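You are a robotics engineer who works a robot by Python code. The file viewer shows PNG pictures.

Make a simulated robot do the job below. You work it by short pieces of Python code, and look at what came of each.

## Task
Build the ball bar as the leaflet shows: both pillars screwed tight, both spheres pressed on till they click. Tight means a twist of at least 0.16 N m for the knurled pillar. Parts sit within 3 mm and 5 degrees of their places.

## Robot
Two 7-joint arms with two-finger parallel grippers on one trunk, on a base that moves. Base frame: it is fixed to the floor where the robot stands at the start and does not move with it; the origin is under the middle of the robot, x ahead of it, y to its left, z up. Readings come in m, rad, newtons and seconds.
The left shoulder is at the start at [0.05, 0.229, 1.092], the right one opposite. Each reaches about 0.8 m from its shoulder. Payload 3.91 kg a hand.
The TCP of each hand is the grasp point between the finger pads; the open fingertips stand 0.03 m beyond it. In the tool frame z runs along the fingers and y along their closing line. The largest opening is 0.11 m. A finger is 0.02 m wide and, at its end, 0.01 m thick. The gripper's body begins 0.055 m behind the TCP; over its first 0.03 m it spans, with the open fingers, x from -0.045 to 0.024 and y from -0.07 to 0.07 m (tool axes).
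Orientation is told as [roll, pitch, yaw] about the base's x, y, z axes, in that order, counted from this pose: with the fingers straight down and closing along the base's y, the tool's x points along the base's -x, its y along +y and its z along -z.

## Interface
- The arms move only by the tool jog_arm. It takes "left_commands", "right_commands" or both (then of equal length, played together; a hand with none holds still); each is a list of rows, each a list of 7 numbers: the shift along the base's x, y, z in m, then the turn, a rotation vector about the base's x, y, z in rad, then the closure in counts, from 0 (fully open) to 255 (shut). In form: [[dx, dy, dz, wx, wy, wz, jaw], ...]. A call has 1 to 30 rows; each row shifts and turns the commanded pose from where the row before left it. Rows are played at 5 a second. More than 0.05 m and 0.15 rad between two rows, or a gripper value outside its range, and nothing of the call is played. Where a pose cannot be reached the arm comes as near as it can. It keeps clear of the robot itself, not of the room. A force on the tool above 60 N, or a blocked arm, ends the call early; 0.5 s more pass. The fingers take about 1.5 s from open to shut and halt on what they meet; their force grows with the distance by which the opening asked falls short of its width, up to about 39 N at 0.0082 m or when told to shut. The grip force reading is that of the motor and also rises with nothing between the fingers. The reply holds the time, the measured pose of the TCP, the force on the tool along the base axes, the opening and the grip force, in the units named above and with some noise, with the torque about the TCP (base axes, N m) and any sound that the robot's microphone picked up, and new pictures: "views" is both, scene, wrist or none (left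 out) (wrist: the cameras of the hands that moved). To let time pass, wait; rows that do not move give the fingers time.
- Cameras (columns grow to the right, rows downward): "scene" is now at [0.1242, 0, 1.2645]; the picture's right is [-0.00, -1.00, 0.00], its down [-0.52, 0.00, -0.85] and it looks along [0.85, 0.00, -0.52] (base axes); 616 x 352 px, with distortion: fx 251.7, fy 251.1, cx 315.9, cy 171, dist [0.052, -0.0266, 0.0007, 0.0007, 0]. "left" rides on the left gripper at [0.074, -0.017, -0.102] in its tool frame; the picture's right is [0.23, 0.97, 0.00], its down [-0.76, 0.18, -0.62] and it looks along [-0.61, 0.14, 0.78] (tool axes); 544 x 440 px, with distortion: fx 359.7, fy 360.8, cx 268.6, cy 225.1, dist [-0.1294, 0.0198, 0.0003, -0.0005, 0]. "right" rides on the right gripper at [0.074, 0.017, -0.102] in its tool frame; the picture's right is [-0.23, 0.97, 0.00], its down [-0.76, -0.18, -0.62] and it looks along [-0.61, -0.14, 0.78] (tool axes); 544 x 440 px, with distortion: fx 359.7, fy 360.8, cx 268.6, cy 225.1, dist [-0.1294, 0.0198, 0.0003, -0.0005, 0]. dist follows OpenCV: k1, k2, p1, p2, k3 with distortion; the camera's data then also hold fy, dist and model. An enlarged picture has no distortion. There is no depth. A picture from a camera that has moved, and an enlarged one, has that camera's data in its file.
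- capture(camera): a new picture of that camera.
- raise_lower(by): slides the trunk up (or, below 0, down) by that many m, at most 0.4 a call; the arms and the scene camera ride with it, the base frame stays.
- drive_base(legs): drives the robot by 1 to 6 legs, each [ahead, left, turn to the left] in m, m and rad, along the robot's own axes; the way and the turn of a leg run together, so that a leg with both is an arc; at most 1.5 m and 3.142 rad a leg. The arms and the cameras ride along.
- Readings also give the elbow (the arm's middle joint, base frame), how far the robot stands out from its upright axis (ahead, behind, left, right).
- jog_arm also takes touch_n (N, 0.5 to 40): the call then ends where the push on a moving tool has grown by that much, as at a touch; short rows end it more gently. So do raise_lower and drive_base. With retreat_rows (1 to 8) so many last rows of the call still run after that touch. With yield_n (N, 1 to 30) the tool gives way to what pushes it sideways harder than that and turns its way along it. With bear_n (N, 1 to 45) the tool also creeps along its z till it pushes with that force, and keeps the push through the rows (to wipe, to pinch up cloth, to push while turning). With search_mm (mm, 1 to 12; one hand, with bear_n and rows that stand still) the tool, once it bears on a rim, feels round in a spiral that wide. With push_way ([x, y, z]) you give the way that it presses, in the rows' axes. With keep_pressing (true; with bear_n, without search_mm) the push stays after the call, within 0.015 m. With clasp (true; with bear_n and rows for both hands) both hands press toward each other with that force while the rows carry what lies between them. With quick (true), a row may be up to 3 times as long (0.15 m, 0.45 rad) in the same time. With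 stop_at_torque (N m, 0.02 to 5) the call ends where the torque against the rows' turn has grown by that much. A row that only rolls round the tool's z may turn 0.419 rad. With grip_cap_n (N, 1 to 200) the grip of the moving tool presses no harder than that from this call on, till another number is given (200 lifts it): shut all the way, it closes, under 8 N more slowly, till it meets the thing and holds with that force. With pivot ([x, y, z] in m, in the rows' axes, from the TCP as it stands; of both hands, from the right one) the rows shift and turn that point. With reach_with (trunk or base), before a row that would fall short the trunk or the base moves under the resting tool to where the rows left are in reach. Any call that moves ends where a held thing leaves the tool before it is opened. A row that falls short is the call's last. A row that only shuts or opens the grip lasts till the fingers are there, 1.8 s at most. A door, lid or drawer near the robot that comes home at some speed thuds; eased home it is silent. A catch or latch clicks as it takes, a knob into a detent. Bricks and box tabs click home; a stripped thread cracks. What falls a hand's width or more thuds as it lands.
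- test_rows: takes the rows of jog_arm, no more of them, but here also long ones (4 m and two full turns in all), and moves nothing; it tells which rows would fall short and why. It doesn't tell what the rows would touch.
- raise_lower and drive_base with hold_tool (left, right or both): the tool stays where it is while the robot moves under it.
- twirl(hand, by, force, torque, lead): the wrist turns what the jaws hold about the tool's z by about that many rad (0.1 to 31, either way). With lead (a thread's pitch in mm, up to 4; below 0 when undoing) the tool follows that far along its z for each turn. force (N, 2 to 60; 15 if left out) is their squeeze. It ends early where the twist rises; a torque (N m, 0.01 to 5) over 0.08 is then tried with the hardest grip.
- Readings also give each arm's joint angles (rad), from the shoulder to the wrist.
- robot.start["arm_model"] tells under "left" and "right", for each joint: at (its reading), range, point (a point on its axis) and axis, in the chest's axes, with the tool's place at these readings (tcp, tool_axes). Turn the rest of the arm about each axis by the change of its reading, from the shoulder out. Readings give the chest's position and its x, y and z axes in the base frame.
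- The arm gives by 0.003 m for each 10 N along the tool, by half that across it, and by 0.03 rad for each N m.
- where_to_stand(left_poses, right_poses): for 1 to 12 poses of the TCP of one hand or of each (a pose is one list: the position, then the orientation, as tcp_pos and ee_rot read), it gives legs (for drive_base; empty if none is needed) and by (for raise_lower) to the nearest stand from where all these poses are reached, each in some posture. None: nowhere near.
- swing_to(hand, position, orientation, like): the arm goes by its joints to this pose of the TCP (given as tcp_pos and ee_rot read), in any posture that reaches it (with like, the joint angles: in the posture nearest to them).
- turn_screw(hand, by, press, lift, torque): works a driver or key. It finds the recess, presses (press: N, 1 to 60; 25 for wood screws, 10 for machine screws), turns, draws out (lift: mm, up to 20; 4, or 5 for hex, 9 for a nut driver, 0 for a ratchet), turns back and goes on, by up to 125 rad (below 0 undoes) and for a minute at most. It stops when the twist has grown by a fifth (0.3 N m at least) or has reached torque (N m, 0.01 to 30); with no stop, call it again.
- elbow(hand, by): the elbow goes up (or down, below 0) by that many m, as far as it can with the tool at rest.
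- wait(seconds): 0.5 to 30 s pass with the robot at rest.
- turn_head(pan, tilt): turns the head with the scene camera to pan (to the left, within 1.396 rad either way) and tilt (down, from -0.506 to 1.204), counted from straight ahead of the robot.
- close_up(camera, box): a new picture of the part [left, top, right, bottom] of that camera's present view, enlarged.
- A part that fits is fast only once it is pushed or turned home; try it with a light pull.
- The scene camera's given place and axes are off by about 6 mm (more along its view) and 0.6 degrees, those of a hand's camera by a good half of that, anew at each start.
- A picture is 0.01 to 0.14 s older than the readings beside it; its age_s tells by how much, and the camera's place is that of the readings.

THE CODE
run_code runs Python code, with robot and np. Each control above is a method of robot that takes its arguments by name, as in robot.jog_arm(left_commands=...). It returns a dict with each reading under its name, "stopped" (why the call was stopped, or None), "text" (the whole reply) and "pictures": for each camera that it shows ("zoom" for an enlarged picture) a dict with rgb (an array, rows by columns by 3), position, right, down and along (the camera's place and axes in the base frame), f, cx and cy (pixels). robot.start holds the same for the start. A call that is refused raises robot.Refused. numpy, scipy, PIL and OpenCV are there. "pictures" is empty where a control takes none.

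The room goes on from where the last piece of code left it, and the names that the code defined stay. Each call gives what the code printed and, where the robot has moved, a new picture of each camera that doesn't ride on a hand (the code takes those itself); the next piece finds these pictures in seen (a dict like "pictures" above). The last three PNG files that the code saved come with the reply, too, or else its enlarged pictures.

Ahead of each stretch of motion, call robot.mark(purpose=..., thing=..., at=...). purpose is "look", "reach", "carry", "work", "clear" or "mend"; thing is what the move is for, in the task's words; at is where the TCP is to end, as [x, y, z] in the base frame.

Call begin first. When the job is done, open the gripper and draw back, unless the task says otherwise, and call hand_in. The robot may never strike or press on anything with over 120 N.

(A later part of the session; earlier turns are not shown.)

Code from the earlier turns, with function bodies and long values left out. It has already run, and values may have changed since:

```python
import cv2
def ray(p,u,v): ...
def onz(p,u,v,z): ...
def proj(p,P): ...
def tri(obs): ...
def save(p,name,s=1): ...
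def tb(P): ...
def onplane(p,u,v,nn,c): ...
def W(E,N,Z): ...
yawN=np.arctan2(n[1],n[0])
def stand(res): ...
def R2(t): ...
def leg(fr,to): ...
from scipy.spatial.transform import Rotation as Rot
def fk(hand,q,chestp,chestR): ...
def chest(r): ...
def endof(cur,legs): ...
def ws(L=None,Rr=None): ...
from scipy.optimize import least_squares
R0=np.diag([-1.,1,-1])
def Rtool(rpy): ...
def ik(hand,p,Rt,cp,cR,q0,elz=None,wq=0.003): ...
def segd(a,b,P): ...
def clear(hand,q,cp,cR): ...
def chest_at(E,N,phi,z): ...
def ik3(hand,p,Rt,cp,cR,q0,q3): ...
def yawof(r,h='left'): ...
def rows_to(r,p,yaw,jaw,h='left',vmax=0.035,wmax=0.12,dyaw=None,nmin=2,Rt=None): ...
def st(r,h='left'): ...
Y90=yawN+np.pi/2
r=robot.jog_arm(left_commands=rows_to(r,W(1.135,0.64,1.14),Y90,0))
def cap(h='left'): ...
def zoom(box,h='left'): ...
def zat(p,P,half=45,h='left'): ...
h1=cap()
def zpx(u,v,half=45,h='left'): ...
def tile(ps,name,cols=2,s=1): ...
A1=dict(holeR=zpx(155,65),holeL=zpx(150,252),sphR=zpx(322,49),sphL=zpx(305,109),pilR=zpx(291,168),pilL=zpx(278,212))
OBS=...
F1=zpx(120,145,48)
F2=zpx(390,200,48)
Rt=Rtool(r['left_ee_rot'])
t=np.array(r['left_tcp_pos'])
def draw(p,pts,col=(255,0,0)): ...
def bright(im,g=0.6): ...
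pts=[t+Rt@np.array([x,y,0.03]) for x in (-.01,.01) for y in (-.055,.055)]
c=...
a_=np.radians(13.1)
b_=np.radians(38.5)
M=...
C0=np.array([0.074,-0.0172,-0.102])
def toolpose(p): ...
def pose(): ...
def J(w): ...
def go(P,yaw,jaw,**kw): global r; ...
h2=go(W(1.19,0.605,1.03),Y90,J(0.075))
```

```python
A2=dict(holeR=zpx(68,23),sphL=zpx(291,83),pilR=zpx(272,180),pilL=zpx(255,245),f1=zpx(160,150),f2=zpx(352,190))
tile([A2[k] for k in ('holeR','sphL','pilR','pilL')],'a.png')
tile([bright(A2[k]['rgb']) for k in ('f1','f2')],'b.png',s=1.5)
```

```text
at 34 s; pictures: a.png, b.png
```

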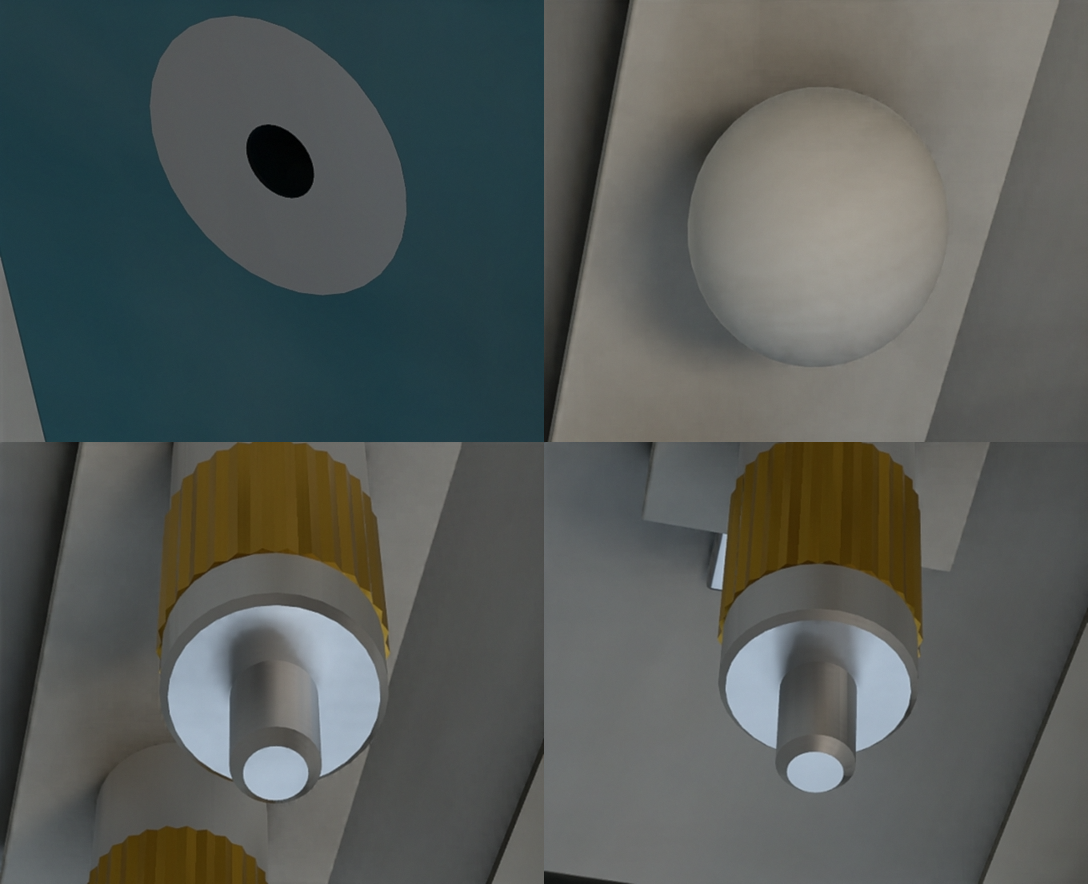

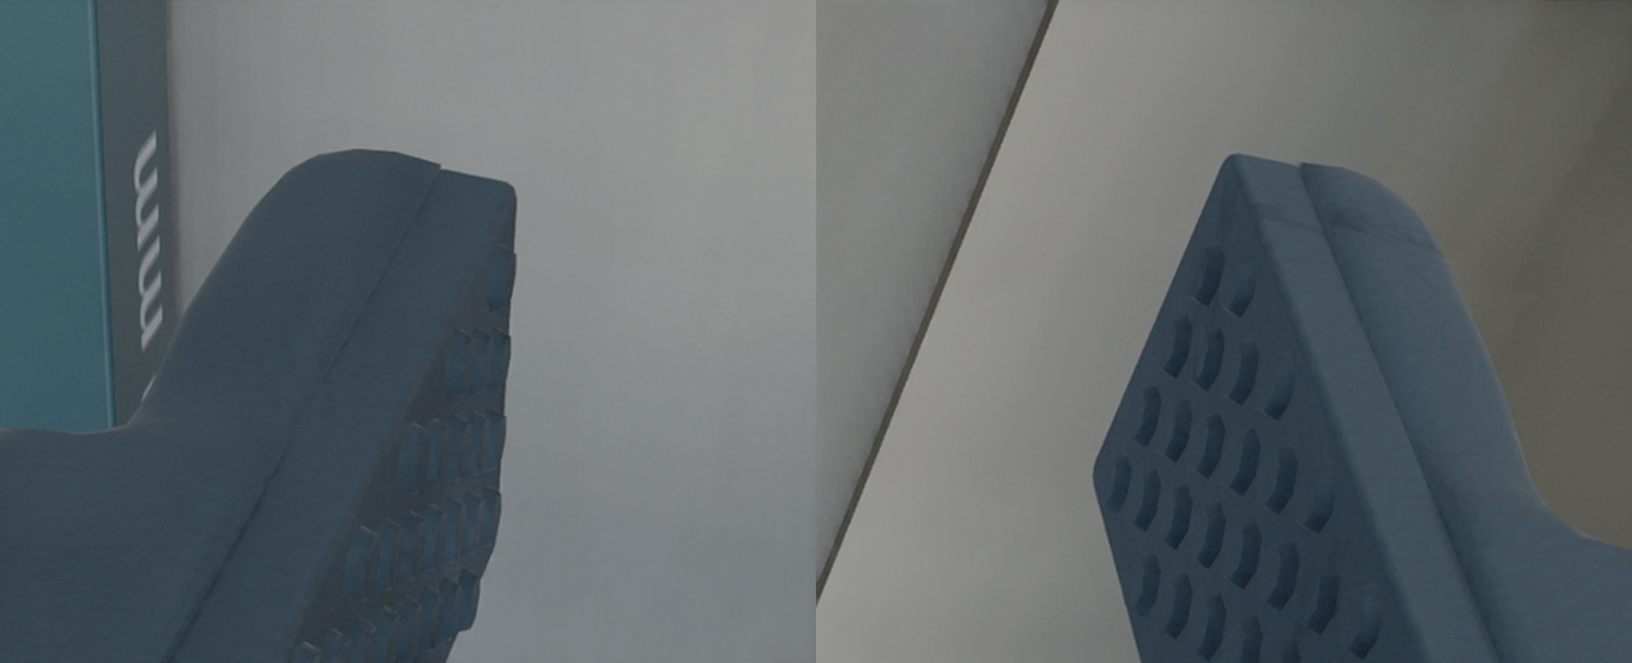

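```python
OBS['holeR'].append((A2['holeR'],280,161));OBS['sphL'].append((A2['sphL'],818-544,226.5));OBS['pinR'].append((A2['pilR'],275.7,773-442));OBS['pinL'].append((A2['pilL'],815.5-544,772-442))
FO=[(F1,484/1.5,176/1.5,1,-.055),(F1,491/1.5,512/1.5,-1,-.055),(F2,403/1.5,152/1.5,1,.055),(F2,256/1.5,438/1.5,-1,.055),(A2['f1'],518/1.5,185/1.5,1,-.0376),(A2['f2'],413/1.5,152/1.5,1,.0376),(A2['f2'],275/1.5,474/1.5,-1,.0376)]
CAL=np.zeros(6)
def fix(p,c=None):
    c=CAL if c is None else c
    t,Rt=toolpose(p);Rc=Rt@Rot.from_rotvec(c[3:]).as_matrix()@M
    q=dict(p);q['position']=t+Rt@(C0+c[:3]);q['right'],q['down'],q['along']=Rc.T;return q
def bundle(verbose=True,extra=None):
    global CAL,X3
    ks=list(OBS)
    X0=[tri(OBS[k])[0] if len(OBS[k])>1 else onz(*OBS[k][0],0.87) for k in ks]
    def f(x):
        c=x[:6];g=x[6:9];X=dict(zip(ks,x[9:].reshape(-1,3)));o=[c[:3]/0.003,c[3:]/0.005,g/np.array([.0005,.0003,.0007])]
        for k in ks:
            for p,u,v in OBS[k]: o.append((proj(fix(p,c),X[k])-(u,v))/p['f']/0.0006)
        for p,u,v,sx,y in FO:
            t,Rt=toolpose(p);o.append((proj(fix(p,c),t+Rt@np.array([sx*(.01+g[0]),y+np.sign(y)*g[1],.03+g[2]]))-(u,v))/p['f']/0.0012)
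        o.append([(X['holeL'][2]-X['holeR'][2])/1e-4,(X['pinL'][2]-X['pinR'][2])/2e-4,(X['sphL'][2]-X['sphR'][2])/2e-4,(np.linalg.norm(X['holeL']-X['holeR'])-0.26)/0.003])
        return np.concatenate(o)
    s=least_squares(f,np.r_[np.zeros(9),np.ravel(X0)],x_scale=0.001)
    CAL=s.x[:6];X3=dict(zip(ks,s.x[9:].reshape(-1,3)))
    sd=np.sqrt(np.diag(np.linalg.inv(s.jac.T@s.jac)))
    print('CAL',CAL,'sd',sd[:6],'g',s.x[6:9],'rms',np.sqrt(np.mean(s.fun**2)),'max',abs(s.fun).max())
    for i,k in enumerate(ks): print(k,tb(X3[k]),sd[9+3*i:12+3*i])
    print('hole dist',np.linalg.norm(X3['holeL']-X3['holeR']))
bundle()
```

```text
CAL [ 0.0008  0.0022  0.0005 -0.0085 -0.001   0.0013] sd [0.0004 0.0002 0.0009 0.0013 0.0014 0.0013] g [-0.0004  0.0002 -0.    ] rms 0.4371499984618752 max 1.703744281219102
holeR [1.1763 0.7436 0.8676] [0.0006 0.0005 0.0013]
holeL [1.4378 0.7387 0.8676] [0.0012 0.0007 0.0013]
sphR [1.1212 0.5861 0.8852] [0.0005 0.0009 0.0038]
sphL [1.1821 0.5855 0.8852] [0.0007 0.001  0.0038]
pinR [1.24   0.5863 0.9405] [0.001  0.0009 0.002 ]
pinL [1.2996 0.5859 0.9405] [0.0015 0.0012 0.002 ]
hole dist 0.26160209118549743
at 34 s; pictures: none, as the robot has not moved
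```

```python
h3=go(W(1.240,0.5863,0.98),Y90,J(0.05))
A3=dict(pilR=zat(fix(h3),X3['pinR']),pilL=zat(fix(h3),X3['pinL']),sphL=zat(fix(h3),X3['sphL']))
tile([draw(fix(A3[k]),[X3[m]]) for k,m in (('pilR','pinR'),('pilL','pinL'),('sphL','sphL'))]+[h3['rgb'][np.r_[0:440,0,0]]],'a.png')
```

```text
t 35.3 stop: None | tcp [1.2407 0.5852 0.9803] rot [-0.002, 0.003] yaw 90.3 F [0.2, -1.2, -0.6] T [0.01, 0.0, 0.01] w 0.05 0.1
   q [1.63, 1.438, -1.984, 2.04, -1.73, 1.251, 0.007] elbow [1.5229 0.5669 1.2689] chest z 1.273 clear [0.1565 0.1075 0.0901]
   cam-pose [1.2406 0.5856 0.9806] [0.0006 0.001 ] 90.32
at 35 s; pictures: scene, a.png
```

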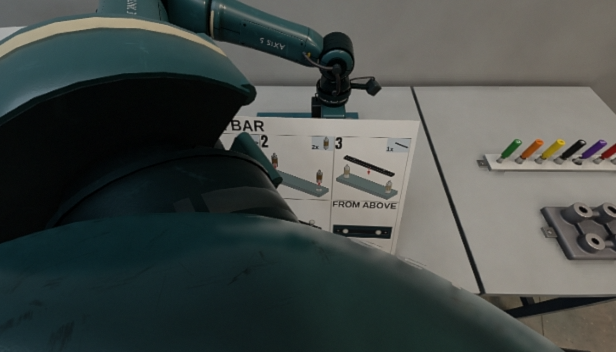

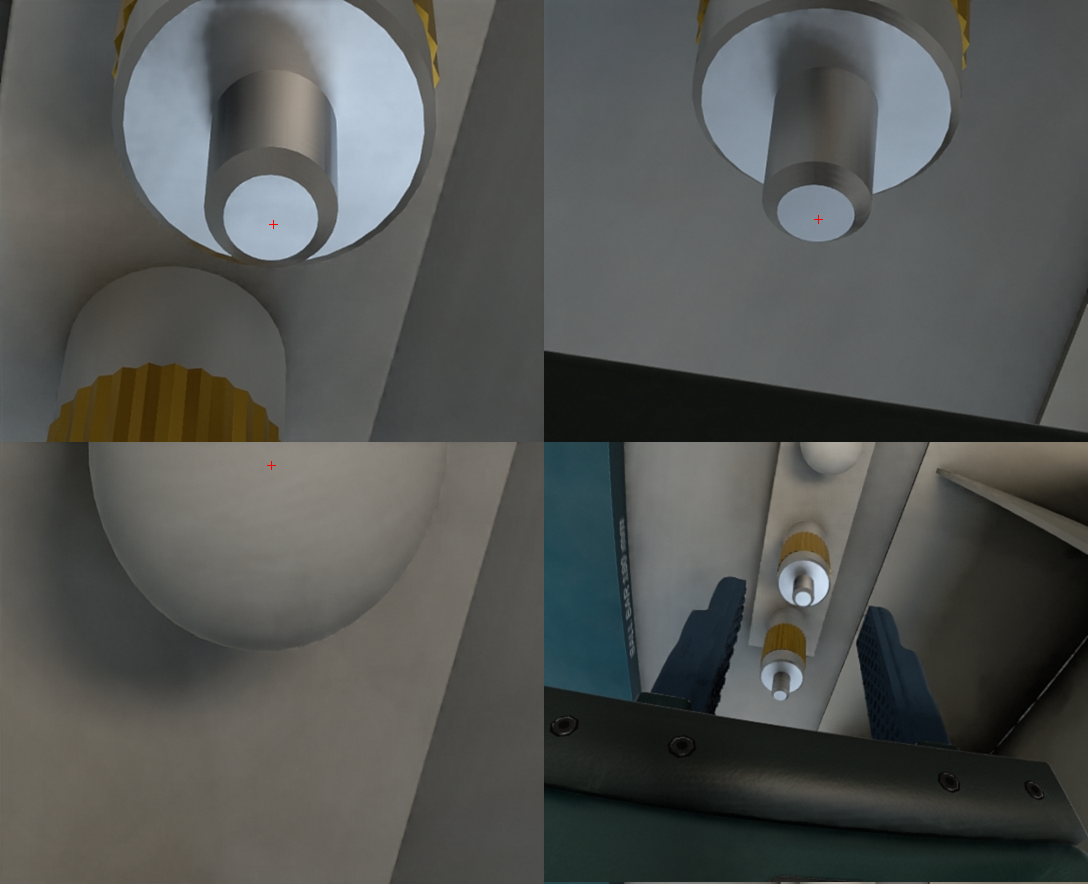

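```python
OBS['pinR'].append((A3['pilR'],270.7,217.5));OBS['pinL'].append((A3['pilL'],816-544,213))
OBS['shR']=[(A1['pilR'],276,272),(A2['pilR'],274,694-442),(A3['pilR'],273.5,122)]
OBS['rackC']=[(A1['pilL'],671-544,176),(A2['pilL'],644-544,520-442),(h3,750-544,644-442)]
bundle()
def zon(p,u,v,XY):
    o,d=ray(fix(p),u,v);s=((XY[:2]-o[:2])@d[:2])/(d[:2]@d[:2]);return (o+s*d)[2]
p=A1['pilL'];dr=(p['position']-X3['pinL']);dr[2]=0;dr/=np.linalg.norm(dr)
print([zon(p,u-544,v,X3['pinL']+dr*0.013) for u,v in ((811,48),(813,107),(815,192))])
```

```text
CAL [ 0.0005  0.0022  0.0003 -0.0087  0.0013  0.0013] sd [0.0004 0.0002 0.0009 0.001  0.0007 0.0011] g [-0.0004  0.0002 -0.    ] rms 0.9188770306018699 max 3.239766532580201
holeR [1.176  0.7438 0.8673] [0.0005 0.0004 0.0013]
holeL [1.4369 0.7385 0.8673] [0.0011 0.0006 0.0013]
sphR [1.1211 0.5856 0.8827] [0.0004 0.0009 0.0034]
sphL [1.1825 0.5851 0.8827] [0.0007 0.0009 0.0034]
pinR [1.2386 0.5867 0.9423] [0.0005 0.0004 0.0013]
pinL [1.2973 0.5863 0.9423] [0.0008 0.0006 0.0013]
shR [1.2383 0.5867 0.9271] [0.0005 0.0005 0.0015]
rackC [1.3249 0.6094 0.8635] [0.0013 0.0007 0.0021]
hole dist 0.2610345636697763
[np.float64(0.8682220339080693), np.float64(0.8898273019745787), np.float64(0.9181661096339289)]
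at 35 s; pictures: none, as the robot has not moved
```

```python
h4=go(W(1.2388,0.5865,0.912),Y90,J(0.05),vmax=0.02)
A4=zat(fix(h4),X3['pinR'])
tile([draw(fix(A4),[X3['pinR'],X3['shR']]),h4['rgb'][np.r_[0:440,0,0]]],'a.png')
```

```text
t 36.7 stop: None | tcp [1.2375 0.5876 0.9119] rot [0.0, -0.001] yaw 89.8 F [0.8, -0.1, 0.6] T [0.01, -0.01, 0.03] w 0.05 0.1
   q [1.55, 1.326, -2.129, 1.922, -1.796, 1.035, 0.033] elbow [1.493  0.5785 1.2594] chest z 1.2725 clear [0.15   0.093  0.0938]
   cam-pose [1.2389 0.5884 0.9115] [ 0.0011 -0.0023] 89.79
at 37 s; pictures: scene, a.png
```

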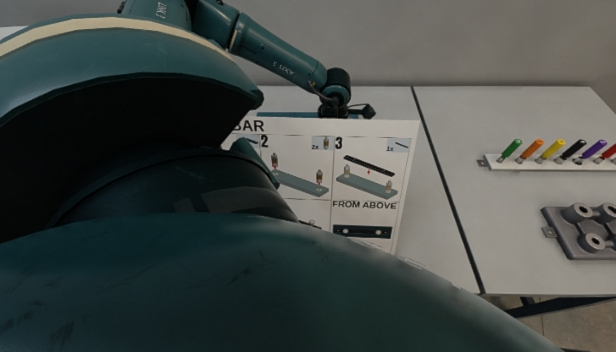

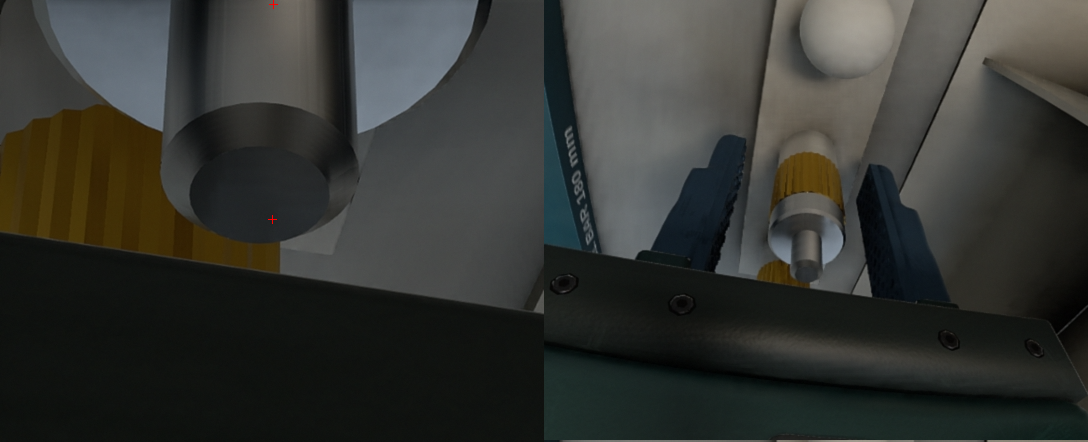

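```python
OBS['pinR'].append((A4,259.5,194.5))
B4=zpx(262,230,50);S4=zpx(303,35,55)
tile([B4,S4],'a.png')
bundle()
t,Rt=toolpose(h4);print(Rt.T@(X3['pinR']-t))
for k in OBS:
    print(k,[np.round((proj(fix(p),X3[k])-(u,v))/p['f']*np.linalg.norm(X3[k]-p['position'])*1000,2) for p,u,v in OBS[k]])
```

```text
CAL [ 0.0006  0.0027  0.0002 -0.005   0.0014  0.0012] sd [0.0004 0.0001 0.0009 0.0007 0.0007 0.0011] g [-0.0004  0.0002 -0.    ] rms 1.1159453046570593 max 3.732902859419647
holeR [1.1763 0.7449 0.8665] [0.0005 0.0004 0.0013]
holeL [1.4381 0.7396 0.8665] [0.001  0.0006 0.0013]
sphR [1.1216 0.5856 0.8788] [0.0004 0.0009 0.0034]
sphL [1.1836 0.585  0.8788] [0.0007 0.0009 0.0034]
pinR [1.2403 0.5866 0.9392] [0.0003 0.0003 0.0009]
pinL [1.3001 0.586  0.9392] [0.0004 0.0003 0.001 ]
shR [1.2392 0.5867 0.9253] [0.0005 0.0005 0.0015]
rackC [1.327  0.6098 0.8608] [0.0012 0.0007 0.002 ]
hole dist 0.2618804029905785
[-0.0015  0.0018 -0.0277]
holeR [array([0.03, 0.01]), array([-0.02,  0.  ])]
holeL [array([ 0.  , -0.03])]
sphR [array([-0.,  0.])]
sphL [array([-0.09,  0.05]), array([ 0.04, -0.02])]
pinR [array([0.15, 0.32]), array([-0.31, -0.37]), array([-0.18,  0.05]), array([0.13, 0.03])]
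pinL [array([0.09, 0.27]), array([-0.04, -0.27]), array([0.  , 0.07])]
shR [array([0.39, 0.52]), array([-0.11, -0.28]), array([-0.03,  0.03])]
rackC [array([0.17, 0.06]), array([ 0.51, -0.77]), array([-0.39,  0.46])]
at 37 s; pictures: a.png
```

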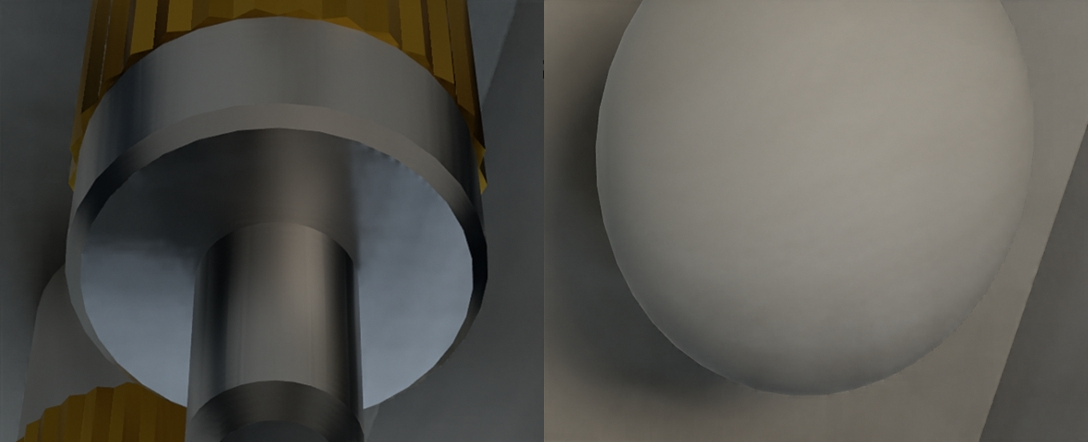

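```python
Ts=[W(1.135,0.64,1.14),W(1.19,0.605,1.03),W(1.240,0.5863,0.98),W(1.2388,0.5865,0.912)];Hs=[h1,h2,h3,h4]
RY=Rtool([0,0,Y90]);c=Ts[0].copy();Rc=RY.copy();cm=[]
for i in range(4):
    t,Rt=toolpose(Hs[i]);cm.append((c.copy(),Rc.copy()))
    print(tb(c),tb(t-c)*1000,tb(Rot.from_matrix(Rt@Rc.T).as_rotvec())*1000)
    if i<3: c=c+Ts[i+1]-t;Rc=RY@Rt.T@Rc
rd=[[1.1352,0.6399,1.1412],[1.1888,0.6031,1.0283],[1.2407,0.5852,0.9803],[1.2375,0.5876,0.9119]]
print((np.array(rd)-np.array([tb(x[0]) for x in cm]))*1000)
def sphere(p,pts,R=0.015):
    q=fix(p);D=np.array([ray(q,u,v)[1] for u,v in pts]);a=np.linalg.lstsq(D,np.ones(len(D)),rcond=None)[0]
    ca=1/np.linalg.norm(a);return q['position']+a*ca*R/np.sqrt(1-ca*ca)
print(tb(sphere(S4,[(596-544,155),(1034-544,130),(812-544,395),(641-544,0),(700-544,358)])))
print(tb(sphere(A2['sphL'],[(688-544,233),(948-544,220),(820-544,86),(814-544,367)])))
print(tb(sphere(A1['sphL'],[(727-544,230),(901-544,226),(815-544,578-442),(812-544,761-442)])))
print(tb(sphere(A1['sphR'],[(180,238),(359,223),(276,572-442),(264,772-442)])))
t,Rt=toolpose(h4);q=fix(B4)
d1=ray(q,66,268)[1];d2=ray(q,487,268)[1];ang=np.arccos(d1@d2);m=(d1+d2)/np.linalg.norm(d1+d2)
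print(Rt.T@(q['position']+m*0.013/np.sin(ang/2)-t))
```

```text
[1.135 0.64  1.14 ] [0.2878 1.1803 1.1903] [ 2.6425 -0.7559  3.5823]
[1.1897 0.6038 1.0288] [-1.0267  0.4683  0.3888] [ 1.3761  0.8674 -1.8442]
[1.241  0.5858 0.9796] [-0.3915 -0.2465  1.0233] [ 1.9738 -0.1729  3.6826]
[1.2392 0.5867 0.911 ] [-0.3227  1.6214  0.5149] [3.1111 2.1612 0.0815]
[[ 0.2    -0.1     1.2   ]
 [-0.9122 -0.7197 -0.5097]
 [-0.3267 -0.6317  0.6888]
 [-1.6915  0.8535  0.9233]]
[1.181  0.5868 0.8893]
[1.1811 0.5864 0.8893]
[1.1795 0.5874 0.8914]
[1.1205 0.5873 0.8877]
[-0.0027  0.0019 -0.0099]
at 37 s; pictures: none, as the robot has not moved
```

```python
CMD=[cm[-1][0]+W(-.0005,.0003,.0007),Rot.from_rotvec(W(.0018,.0005,.001)).as_matrix()@cm[-1][1]]
def jog(rows,**kw):
    global r
    r=robot.jog_arm(left_commands=rows,**kw)
    if r['stopped'] or any(k in kw for k in ('bear_n','yield_n')):
        sync()
    else:
        for w in rows:
            CMD[0]=CMD[0]+np.array(w[:3]);CMD[1]=Rot.from_rotvec(w[3:6]).as_matrix()@CMD[1]
    st(r);extra(r)
    return r
def sync():
    CMD[0]=np.array(r['left_tcp_pos']);CMD[1]=Rtool(r['left_ee_rot'])
def extra(r):
    L=r['text'].split('\n');i=[k for k,l in enumerate(L) if l.startswith('head pan')]
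    for l in L:
        if not l.startswith(('time_s','left_tcp','left_ee','left_ft','left_torque','left_gripper','left_joint','left_elbow','right_','trunk','robot x','stands','chest','head pan')): print('   >',l)
def cmdr(): return {'left_tcp_pos':CMD[0],'left_ee_rot':Rot.from_matrix(CMD[1]@R0).as_euler('xyz')}
def go(P,yaw,jaw,**kw):
    k2={k:kw.pop(k) for k in ('vmax','wmax','nmin','Rt') if k in kw}
    jog(rows_to(cmdr(),P,yaw,jaw,**k2),**kw)
    p=cap();t,Rt=toolpose(p);print('   cam-pose',tb(t),'cmd',tb(CMD[0]))
    return p
def row(E=0,N=0,Z=0,wz=0,jaw=255): return list(map(float,W(E,N,Z)))+[0,0,float(wz),jaw]
rows=rows_to(cmdr(),W(1.2404,0.5862,0.912),Y90,J(0.036),nmin=1)+[row()]
jog(rows)
B5=zpx(262,235,55);tile([B5],'a.png',cols=1)
```

```text
t 37.6 stop: None | tcp [1.2402 0.5871 0.9126] rot [0.002, 0.001] yaw 89.8 F [-0.3, 0.1, 0.5] T [-0.01, 0.02, 0.0] w 0.0258 38.4
   q [1.548, 1.335, -2.129, 1.932, -1.801, 1.037, 0.035] elbow [1.4974 0.578  1.2592] chest z 1.2725 clear [0.1498 0.0912 0.0918]
   > left joints allow a turn about the tool's z of: [2.967, -2.967]
   > stops so far: 1
at 38 s; pictures: scene, a.png
```

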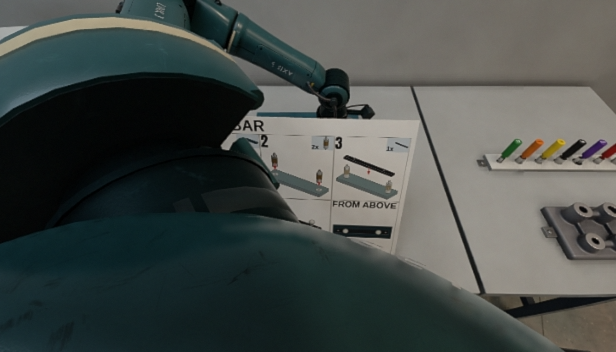

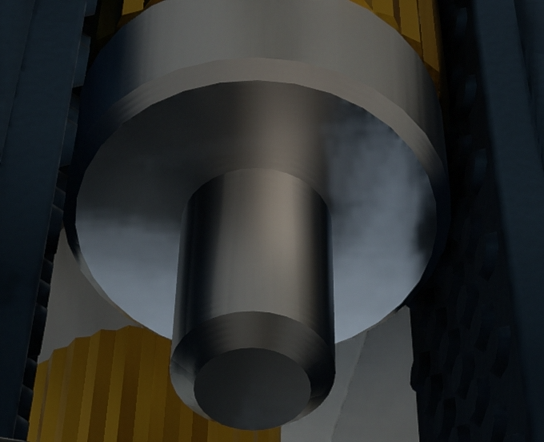

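```python
def path(pts,jaws,yaws=None,v=0.03,wmax=0.12,blend=0.02,Rts=None):
    """flowing path from CMD through pts; corners rounded"""
    P=[CMD[0]]+[np.array(p,float) for p in pts]
    Rs=[CMD[1]]+(Rts if Rts is not None else [Rtool([0,0,y]) for y in (yaws if yaws is not None else [Y90]*len(pts))])
    if np.isscalar(jaws): jaws=[jaws]*len(pts)
    D=[];JW=[]
    for i in range(len(pts)):
        d=P[i+1]-P[i];w=Rot.from_matrix(Rs[i+1]@Rs[i].T).as_rotvec()
        k=max(1,int(np.ceil(20*max(np.linalg.norm(d)/v,np.linalg.norm(w)/wmax))))
        D+=[np.r_[d,w]/k]*k;JW+=[jaws[i]]*k
    D=np.array(D);m=max(1,int(20*2*blend/v));ker=np.ones(m)/m
    D=np.array([np.convolve(D[:,j],ker) for j in range(6)]).T
    JW=[JW[0]]*(m//2)+JW+[JW[-1]]*m
    N=int(np.ceil(len(D)/20));idx=np.linspace(0,len(D),N+1).round().astype(int)
    rows=[list(map(float,D[idx[i]:idx[i+1]].sum(0)))+[int(JW[idx[i+1]-1])] for i in range(N)]
    Rr=CMD[1]
    for w in rows[:-1]: Rr=Rot.from_rotvec(w[3:6]).as_matrix()@Rr
    rows[-1][3:6]=map(float,Rot.from_matrix(Rs[-1]@Rr.T).as_rotvec())
    return rows
robot.mark(purpose='carry',thing='first pillar',at=list(W(1.1765,0.745,0.925)))
rows=path([W(1.2404,0.5862,0.975),W(1.1765,0.745,0.975)],255,v=0.025)
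print(np.cumsum([tb(np.array(w[:3])) for w in rows],0))
jog(rows)
h6=cap();A6=zat(fix(h6),X3['holeR'],55);B6=zpx(262,235,55)
tile([draw(fix(A6),[X3['holeR']]),B6,h6['rgb'][np.r_[0:440,0,0]]],'a.png')
```

```text
[[-0.      0.      0.0081]
 [-0.      0.      0.0303]
 [-0.0007  0.0016  0.0532]
 [-0.0063  0.0158  0.0629]
 [-0.0156  0.0388  0.063 ]
 [-0.0245  0.0609  0.063 ]
 [-0.0338  0.084   0.063 ]
 [-0.0431  0.1072  0.063 ]
 [-0.0525  0.1304  0.063 ]
 [-0.0608  0.1512  0.063 ]
 [-0.0639  0.1588  0.063 ]]
t 40.2 stop: None | tcp [1.1765 0.7448 0.9753] rot [0.002, -0.001] yaw 89.8 F [-0.5, -0.2, -1.0] T [0.01, 0.0, 0.01] w 0.0258 39.1
   q [1.592, 1.072, -1.976, 1.232, -1.426, 1.213, -0.496] elbow [1.4128 0.5967 1.2698] chest z 1.2732 clear [0.157 0.181 0.253]
   > left joints allow a turn about the tool's z of: [2.443, -3.491]
   > stops so far: 1
at 40 s; pictures: scene, a.png
```

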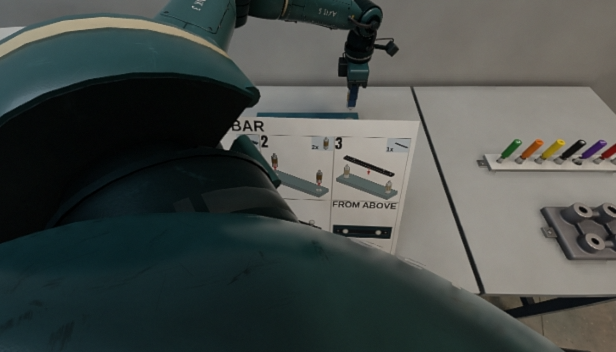

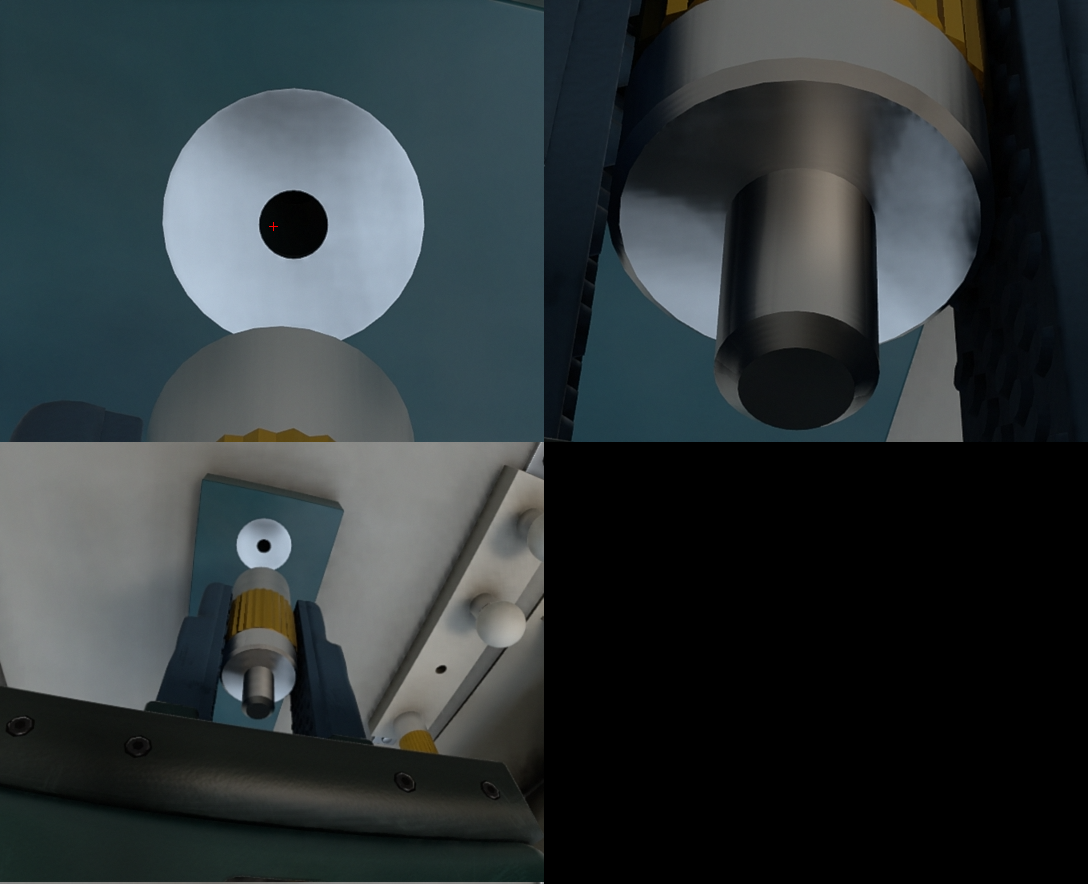

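```python
C6=zpx(497,180,45);D6=zpx(441,227,45);E6=zpx(261,150,45);G6=zpx(272,50,80)
tile([C6,D6,bright(E6['rgb']),bright(G6['rgb'])],'a.png')
```

```text
at 40 s; pictures: a.png
```

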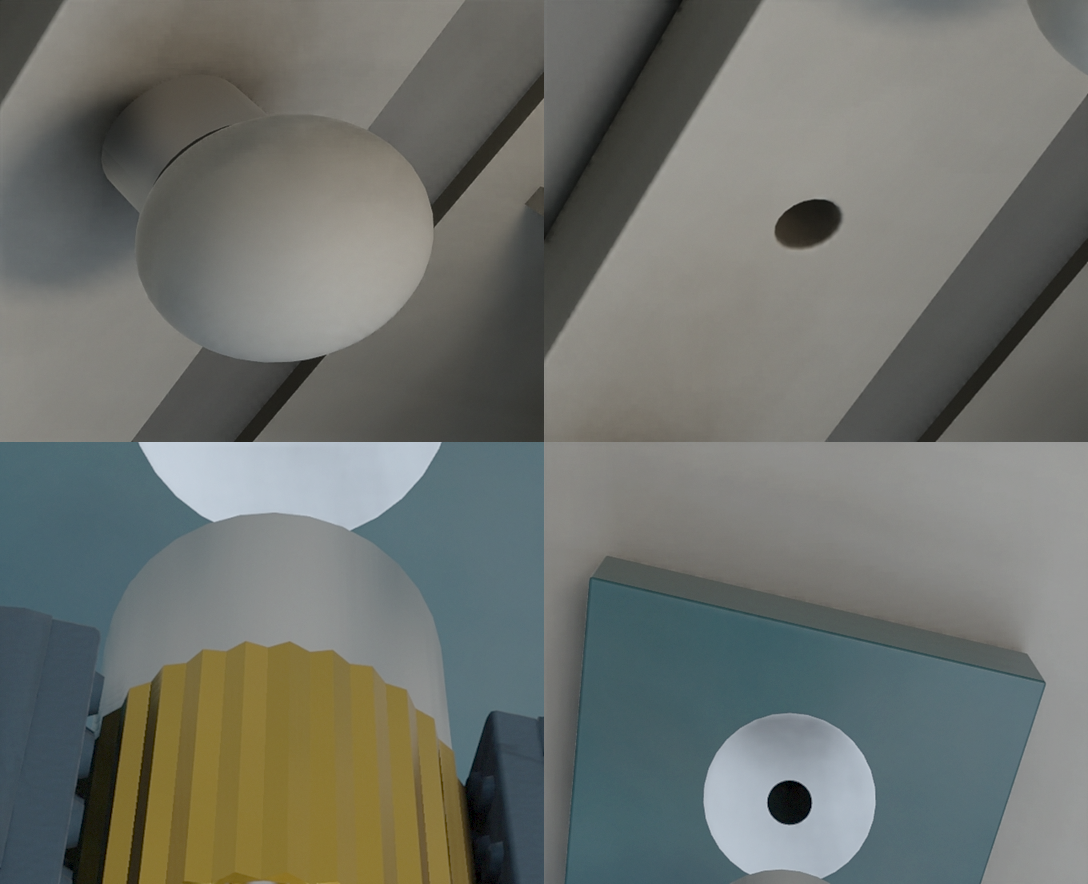

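```python
OBS['holeR'].append((A6,293.7,224.5))
OBS['bc1']=[(A1['holeR'],45,1),(G6,590-544,577-442)];OBS['bc2']=[(A1['holeR'],512,107),(G6,1046-544,683-442)]
OBS['rackH']=[(D6,808.5-544,224)]
OBS.pop('sphL');OBS.pop('sphR');OBS.pop('shR');OBS['rackC']=OBS['rackC'][:2]
FO+=[(E6,101,629-442,1,-.0129),(E6,491,710-442,1,.0129)]
SPH=[('sphL',S4,[(596-544,155),(1034-544,130),(812-544,395)]),('sphL',A2['sphL'],[(688-544,233),(948-544,220),(820-544,86),(814-544,367)]),('sphL',A1['sphL'],[(727-544,230),(901-544,226),(815-544,579-442),(812-544,761-442)]),('sphR',A1['sphR'],[(180,238),(359,223),(276,572-442),(264,772-442)]),('sphL',C6,[(135,248),(433.5,228),(298,113.5),(271,362.5)])]
CIR=[('holeR','ring',A6,[(163,221),(424.5,222),(294,88.5)]),('holeR','ring',A1['holeR'],[(190,213),(368,249),(262,137.5),(296,324)]),('holeR','ring',A2['holeR'],[(150,107),(406.5,205),(234,15.5),(322,295)]),('holeL','ring',A1['holeL'],[(755.5-544,211),(889.5-544,228),(810-544,171),(834-544,267.5)]),
('shR','face',A3['pilR'],[(123,123),(424.5,123)]),('shR','face',A2['pilR'],[(168,694-442),(380.5,694-442),(274,605-442)]),('shR','face',A1['pilR'],[(206,272),(346.5,274),(275,213)]),('shR','face',B4,[(80,275),(473,275),(276,128)])]
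X3['rackH']=W(1.24,.586,.86)
RAD=dict(ring=0.016,face=0.012,sph=0.015)
VC={}
def vk(p): return tuple(np.round(p['position'],4))
def fix(p,c=None,vc=None):
    c=CAL if c is None else c
    vc=VC.get(vk(p),np.zeros(6)) if vc is None else vc
    if '_tp' not in p: p['_tp']=toolpose(p)
    t,Rt=p['_tp'];t=t+vc[:3];Rt=Rot.from_rotvec(vc[3:]).as_matrix()@Rt
    Rc=Rt@Rot.from_rotvec(c[3:]).as_matrix()@M
    q=dict(p);q['position']=t+Rt@(C0+c[:3]);q['right'],q['down'],q['along']=Rc.T;q['tool']=(t,Rt);return q
def cons(X):
    return [(X['holeL'][2]-X['holeR'][2])/1e-4,(X['pinL'][2]-X['pinR'][2])/2e-4,(X['sphL'][2]-X['sphR'][2])/2e-4,(np.linalg.norm(X['holeL']-X['holeR'])-0.26)/0.002,*((X['shR']-X['pinR'])[:2]/1e-4),*((X['rackH']-X['pinR'])[:2]/5e-4)]
def bundle():
    global CAL,X3
    ks=list(dict.fromkeys(list(OBS)+[s[0] for s in SPH]+[s[0] for s in CIR]))
    vs=list(dict.fromkeys([vk(o[0]) for k in OBS for o in OBS[k]]+[vk(s[1]) for s in SPH]+[vk(s[2]) for s in CIR]))
    rs=list(RAD)
    X0=[X3[k] if k in X3 else tri(OBS[k])[0] for k in ks];a=9+3*len(ks);b=a+6*len(vs)
    def f(x):
        c=x[:6];g=x[6:9];X=dict(zip(ks,x[9:a].reshape(-1,3)));V=dict(zip(vs,x[a:b].reshape(-1,6)));Rr=dict(zip(rs,x[b:]))
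        o=[c[:3]/0.003,c[3:]/0.005,g/np.array([.0005,.0003,.0007]),(x[a:b].reshape(-1,6)/np.r_[[.0005]*3,[.0013]*3]).ravel()]
        fx=lambda p:fix(p,c,V[vk(p)])
        for k in OBS:
            for p,u,v in OBS[k]: o.append((proj(fx(p),X[k])-(u,v))/1.0)
        for k,p,pts in SPH:
            q=fx(p)
            for u,v in pts:
                oo,d=ray(q,u,v);o.append([(np.linalg.norm(np.cross(X[k]-oo,d))-Rr['sph'])/np.linalg.norm(X[k]-oo)*p['f']/1.0])
        for k,rn,p,pts in CIR:
            q=fx(p)
            for u,v in pts: o.append([(np.linalg.norm(onz(q,u,v,X[k][2])-X[k])-Rr[rn])/np.linalg.norm(X[k]-q['position'])*p['f']/1.0])
        for p,u,v,sx,y in FO:
            q=fix(p,c);t,Rt=q['tool'];o.append((proj(q,t+Rt@np.array([sx*(.01+g[0]),y+np.sign(y)*g[1],.03+g[2]]))-(u,v))/2.5)
        o.append(cons(X))
        return np.concatenate(o)
    s=least_squares(f,np.r_[CAL,np.zeros(3),np.ravel(X0),np.zeros(6*len(vs)),[RAD[k] for k in rs]],x_scale=0.001,max_nfev=12)
    CAL=s.x[:6];X3.update(zip(ks,s.x[9:a].reshape(-1,3)));VC.update(zip(vs,s.x[a:b].reshape(-1,6)));RAD.update(zip(rs,s.x[b:]))
    sd=np.sqrt(np.diag(np.linalg.inv(s.jac.T@s.jac)))
    print('CAL',CAL,'sd',sd[:6],'g',s.x[6:9],'rms',np.sqrt(np.mean(s.fun**2)),'max',abs(s.fun).max(),RAD)
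    for i,k in enumerate(ks): print(k,tb(X3[k]),sd[9+3*i:12+3*i])
    print('hole dist',np.linalg.norm(X3['holeL']-X3['holeR']));print(s.x[a:b].reshape(-1,6)*1000)
bundle()
def intool(p):
    q=fix(p);t,Rt=q['tool'];q['position']=Rt.T@(q['position']-t)
    for k in ('right','down','along'): q[k]=Rt.T@q[k]
    return q
def circ(q,pts,R,x0):
    s=least_squares(lambda x:[np.linalg.norm(onz(q,u,v,x[2])-x)-R for u,v in pts],x0,x_scale=.001,gtol=1e-15,ftol=1e-15);return s.x
print('face in hand',circ(intool(B6),[(619-544,217),(981-544,217),(800-544,80)],RAD['face'],[0,0,-.012]))
print('bottom in hand',circ(intool(E6),[(274,513-442),(441,640-442),(108,632-442),(214,521-442),(349,531-442)],0.013,[0,0,.05]))
t,Rt=fix(h6)['tool'];print('hole in tool',Rt.T@(X3['holeR']-t),tb(X3['holeR']-t),tb(Rt[:,2]))
```

```text
CAL [ 0.0012  0.0031 -0.0006 -0.0036  0.0003  0.0044] sd [0.0004 0.0003 0.0008 0.0019 0.0023 0.0015] g [-0.0003  0.0006  0.    ] rms 0.45193450576057365 max 1.8574287972063785 {'ring': np.float64(0.016014015246481016), 'face': np.float64(0.012030542562330935), 'sph': np.float64(0.014942889137074405)}
holeR [1.1743 0.7435 0.8711] [0.0005 0.0004 0.0012]
holeL [1.4338 0.7397 0.8711] [0.0011 0.0007 0.0012]
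pinR [1.2403 0.5865 0.9393] [0.0004 0.0004 0.001 ]
pinL [1.3004 0.5863 0.9393] [0.0006 0.0005 0.001 ]
rackC [1.323  0.611  0.8671] [0.0017 0.0012 0.0028]
bc1 [1.1453 0.7838 0.8702] [0.0007 0.0005 0.0019]
bc2 [1.1441 0.704  0.8705] [0.0004 0.0004 0.0013]
rackH [1.2401 0.5863 0.8648] [0.0005 0.0007 0.0012]
sphL [1.18   0.5868 0.8912] [0.0004 0.0004 0.0011]
sphR [1.12   0.5871 0.8911] [0.0004 0.0004 0.0011]
shR [1.2403 0.5865 0.9244] [0.0004 0.0004 0.0011]
hole dist 0.259520063351564
[[-0.3008  0.5686  0.0172  1.1508  0.9395 -1.8782]
 [-0.3224 -0.2851  0.0236 -0.2731 -0.0227  0.7176]
 [ 0.8605 -0.1061 -0.3692 -0.5958 -0.9003  0.5308]
 [ 0.2094  0.0645 -0.0102 -0.0713 -0.0183  0.0527]
 [-0.4466 -0.2418  0.3387 -0.0469  0.1361  0.0898]]
face in hand [ 0.0002  0.0001 -0.0127]
bottom in hand [ 0.0008 -0.      0.0462]
hole in tool [0.0027 0.0005 0.1039] [-0.0024 -0.0008 -0.1039] [ 0.0021 -0.0031 -1.    ]
at 40 s; pictures: none, as the robot has not moved
```

```python
go(W(1.1746,0.7440,0.937),Y90,255,vmax=0.02)
jog([row(Z=-0.0012)]*16,touch_n=4)
h7=cap();A7=zpx(262,140,55);print(tb(toolpose(h7)[0]));tile([bright(A7['rgb'])],'a.png',cols=1)
```

```text
t 41.3 stop: None | tcp [1.1752 0.743  0.9369] rot [0.0, -0.001] yaw 89.8 F [-0.6, -0.9, 0.2] T [0.0, 0.0, -0.01] w 0.0258 39.4
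   q [1.499, 1.03, -1.976, 1.171, -1.414, 1.129, -0.515] elbow [1.4034 0.5927 1.2521] chest z 1.2732 clear [0.1455 0.1677 0.2528]
   > left joints allow a turn about the tool's z of: [2.443, -3.491]
   > stops so far: 1
   cam-pose [1.1748 0.7445 0.936 ] cmd [1.1746 0.744  0.937 ]
t 44.4 stop: stopped in row 13 (left hand): the force on the tool changed by as much as was asked; the commanded pose now lies on the row's line, as far along as the tool got | tcp [1.1754 0.7433 0.9229] rot [0.0, -0.001] yaw 89.8 F [-1.2, 0.1, -1.5] T [0.0, -0.02, -0.03] w 0.0258 39.6
   q [1.466, 1.014, -1.974, 1.147, -1.41, 1.103, -0.52] elbow [1.3977 0.5949 1.2468] chest z 1.2732 clear [0.1411 0.1625 0.2523]
   > left joints allow a turn about the tool's z of: [2.443, -3.491]
   > stops so far: 1
   > stopped in row 13 (left hand): the force on the tool changed by as much as was asked; the commanded pose now lies on the row's line, as far along as the tool got
[1.1746 0.7444 0.9233]
at 44 s; pictures: scene, a.png
```

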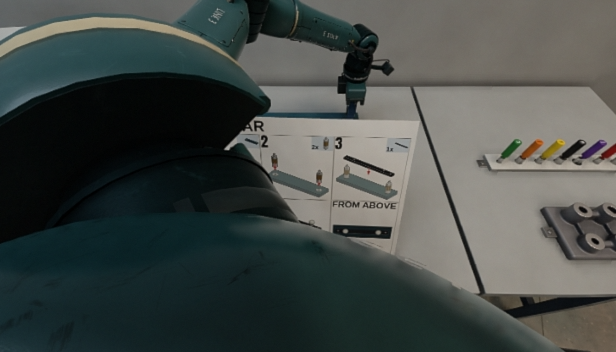

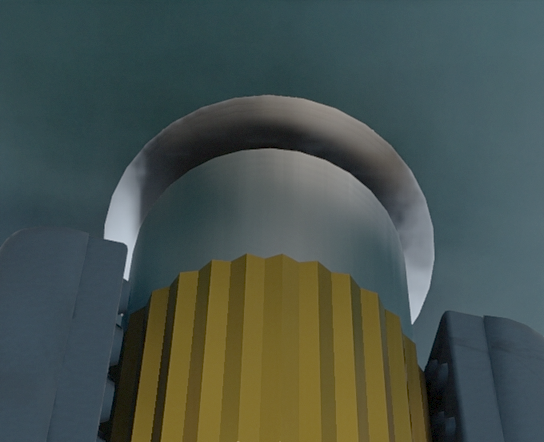

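```python
print('ring in hand',circ(intool(A7),[(104,232),(434.5,250),(270,95)],RAD['ring'],[0,0,.05]))
robot.mark(purpose='work',thing='first pillar',at=list(W(1.1746,0.744,0.918)))
jog([row()]*3+[row(wz=-0.23)]*10,bear_n=6,stop_at_torque=0.2)
h8=cap();A8=zpx(262,140,55);print(tb(toolpose(h8)[0]));tile([bright(A8['rgb']),h8['rgb'][np.r_[0:440,0,0]]],'a.png')
```

```text
ring in hand [ 0.0005 -0.      0.0521]
t 47.5 stop: None | tcp [1.1739 0.7438 0.9234] rot [0.0, -0.001] yaw -41.6 F [-0.8, 0.6, 5.3] T [0.03, -0.05, -0.01] w 0.0258 39.0
   q [1.381, 1.025, -1.827, 1.14, -1.482, 1.147, -2.81] elbow [1.4003 0.5945 1.236 ] chest z 1.2713 clear [0.1304 0.1501 0.2523]
   > left joints allow a turn about the tool's z of: [0.175, -5.76]
   > stops so far: 1
[1.1735 0.7448 0.9225]
at 47 s; pictures: scene, a.png
```

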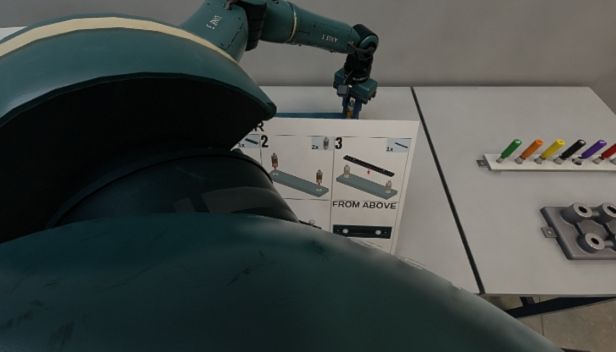

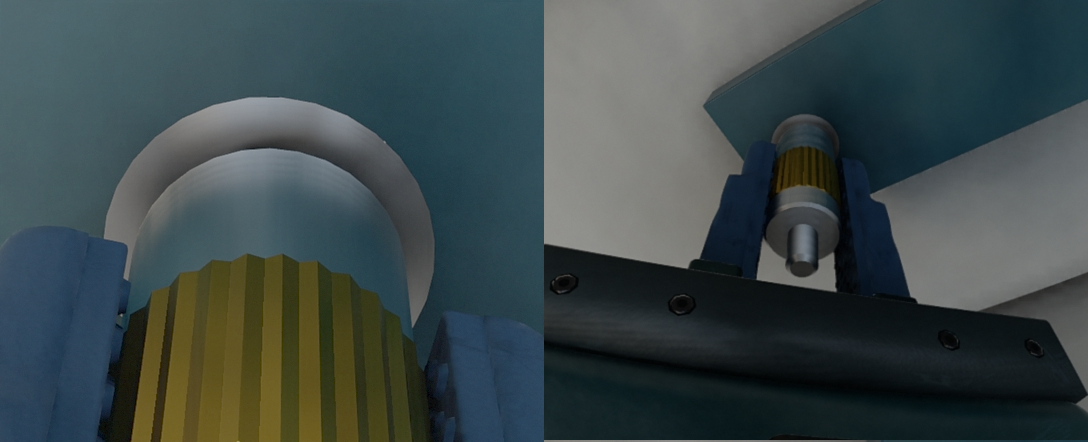

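```python
r=robot.twirl(hand='left',by=12,force=15,torque=0.3,lead=1.25);sync();st(r);extra(r)
h9=cap();A9=zpx(262,140,55);print(tb(toolpose(h9)[0]));tile([bright(A9['rgb']),draw(fix(h9),[X3['bc1'],X3['bc2'],X3['holeL']])[np.r_[0:440,0,0]]],'a.png')
```

```text
t 77.5 stop: None | tcp [1.1732 0.7419 0.9214] rot [0.004, -0.005] yaw -9.4 F [-0.3, -0.1, 0.5] T [0.0, 0.0, 0.02] w 0.041 0.1
   q [1.058, 1.021, -1.29, 1.145, -1.751, 1.316, -2.246] elbow [1.4154 0.5853 1.1897] chest z 1.2713 clear [0.0945 0.1106 0.2507]
   > left_mean force: [0.07, -0.03, -0.11]
   > stops so far: 1
   > fingers rolled: 12.008
   > strokes: 5
[1.1729 0.7442 0.9198]
at 78 s; pictures: scene, a.png
```

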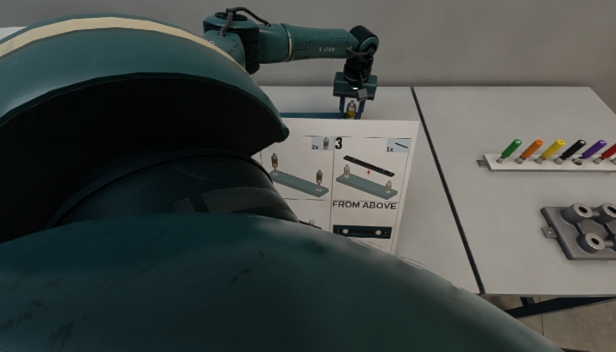

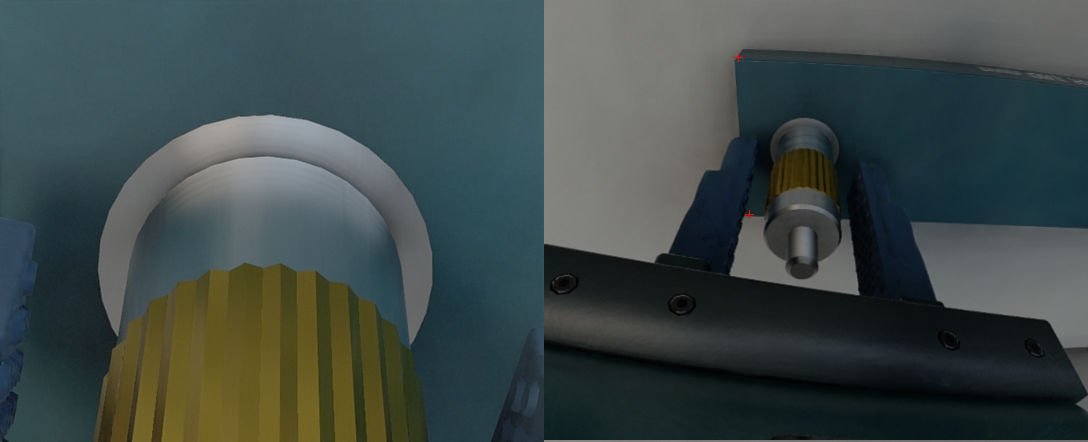

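```python
r=robot.elbow(hand='left',by=0.09);st(r);extra(r)
if clear('left',r['left_joint angles'],*chest(r))[0]>0.135:
    r=robot.twirl(hand='left',by=15,force=15,torque=0.3,lead=1.25);sync();st(r);extra(r)
h9=cap();A9=zpx(262,140,55);print(tb(toolpose(h9)[0]));tile([bright(A9['rgb']),draw(fix(h9),[X3['bc1'],X3['bc2'],X3['holeL']])[np.r_[0:440,0,0]]],'a.png')
```

```text
t 79.4 stop: None | tcp [1.173  0.7413 0.9218] rot [0.003, -0.007] yaw -9.4 F [-0.5, 0.4, -0.5] T [0.03, 0.0, -0.02] w 0.041 0.1
   q [1.682, 0.923, -2.393, 1.152, -1.155, 0.948, -2.29] elbow [1.3729 0.595  1.282 ] chest z 1.2707 clear [0.1629 0.1874 0.2495]
   > stops so far: 1
t 113.0 stop: the twist at the wrist rose to the torque asked for | tcp [1.1741 0.7443 0.9187] rot [0.001, -0.013] yaw 103.5 F [1.0, -1.0, 0.6] T [0.01, 0.02, -0.03] w 0.0406 0.1
   q [1.234, 1.026, -1.588, 1.131, -1.604, 1.232, -0.272] elbow [1.4077 0.5907 1.2112] chest z 1.2708 clear [0.1135 0.1315 0.2523]
   > left_mean force: [-0.54, -0.38, -0.47]
   > stops so far: 1
   > fingers rolled: 10.507
   > strokes: 6
   > stopped: the twist at the wrist rose to the torque asked for
[1.1739 0.7419 0.9184]
at 113 s; pictures: scene, a.png
```

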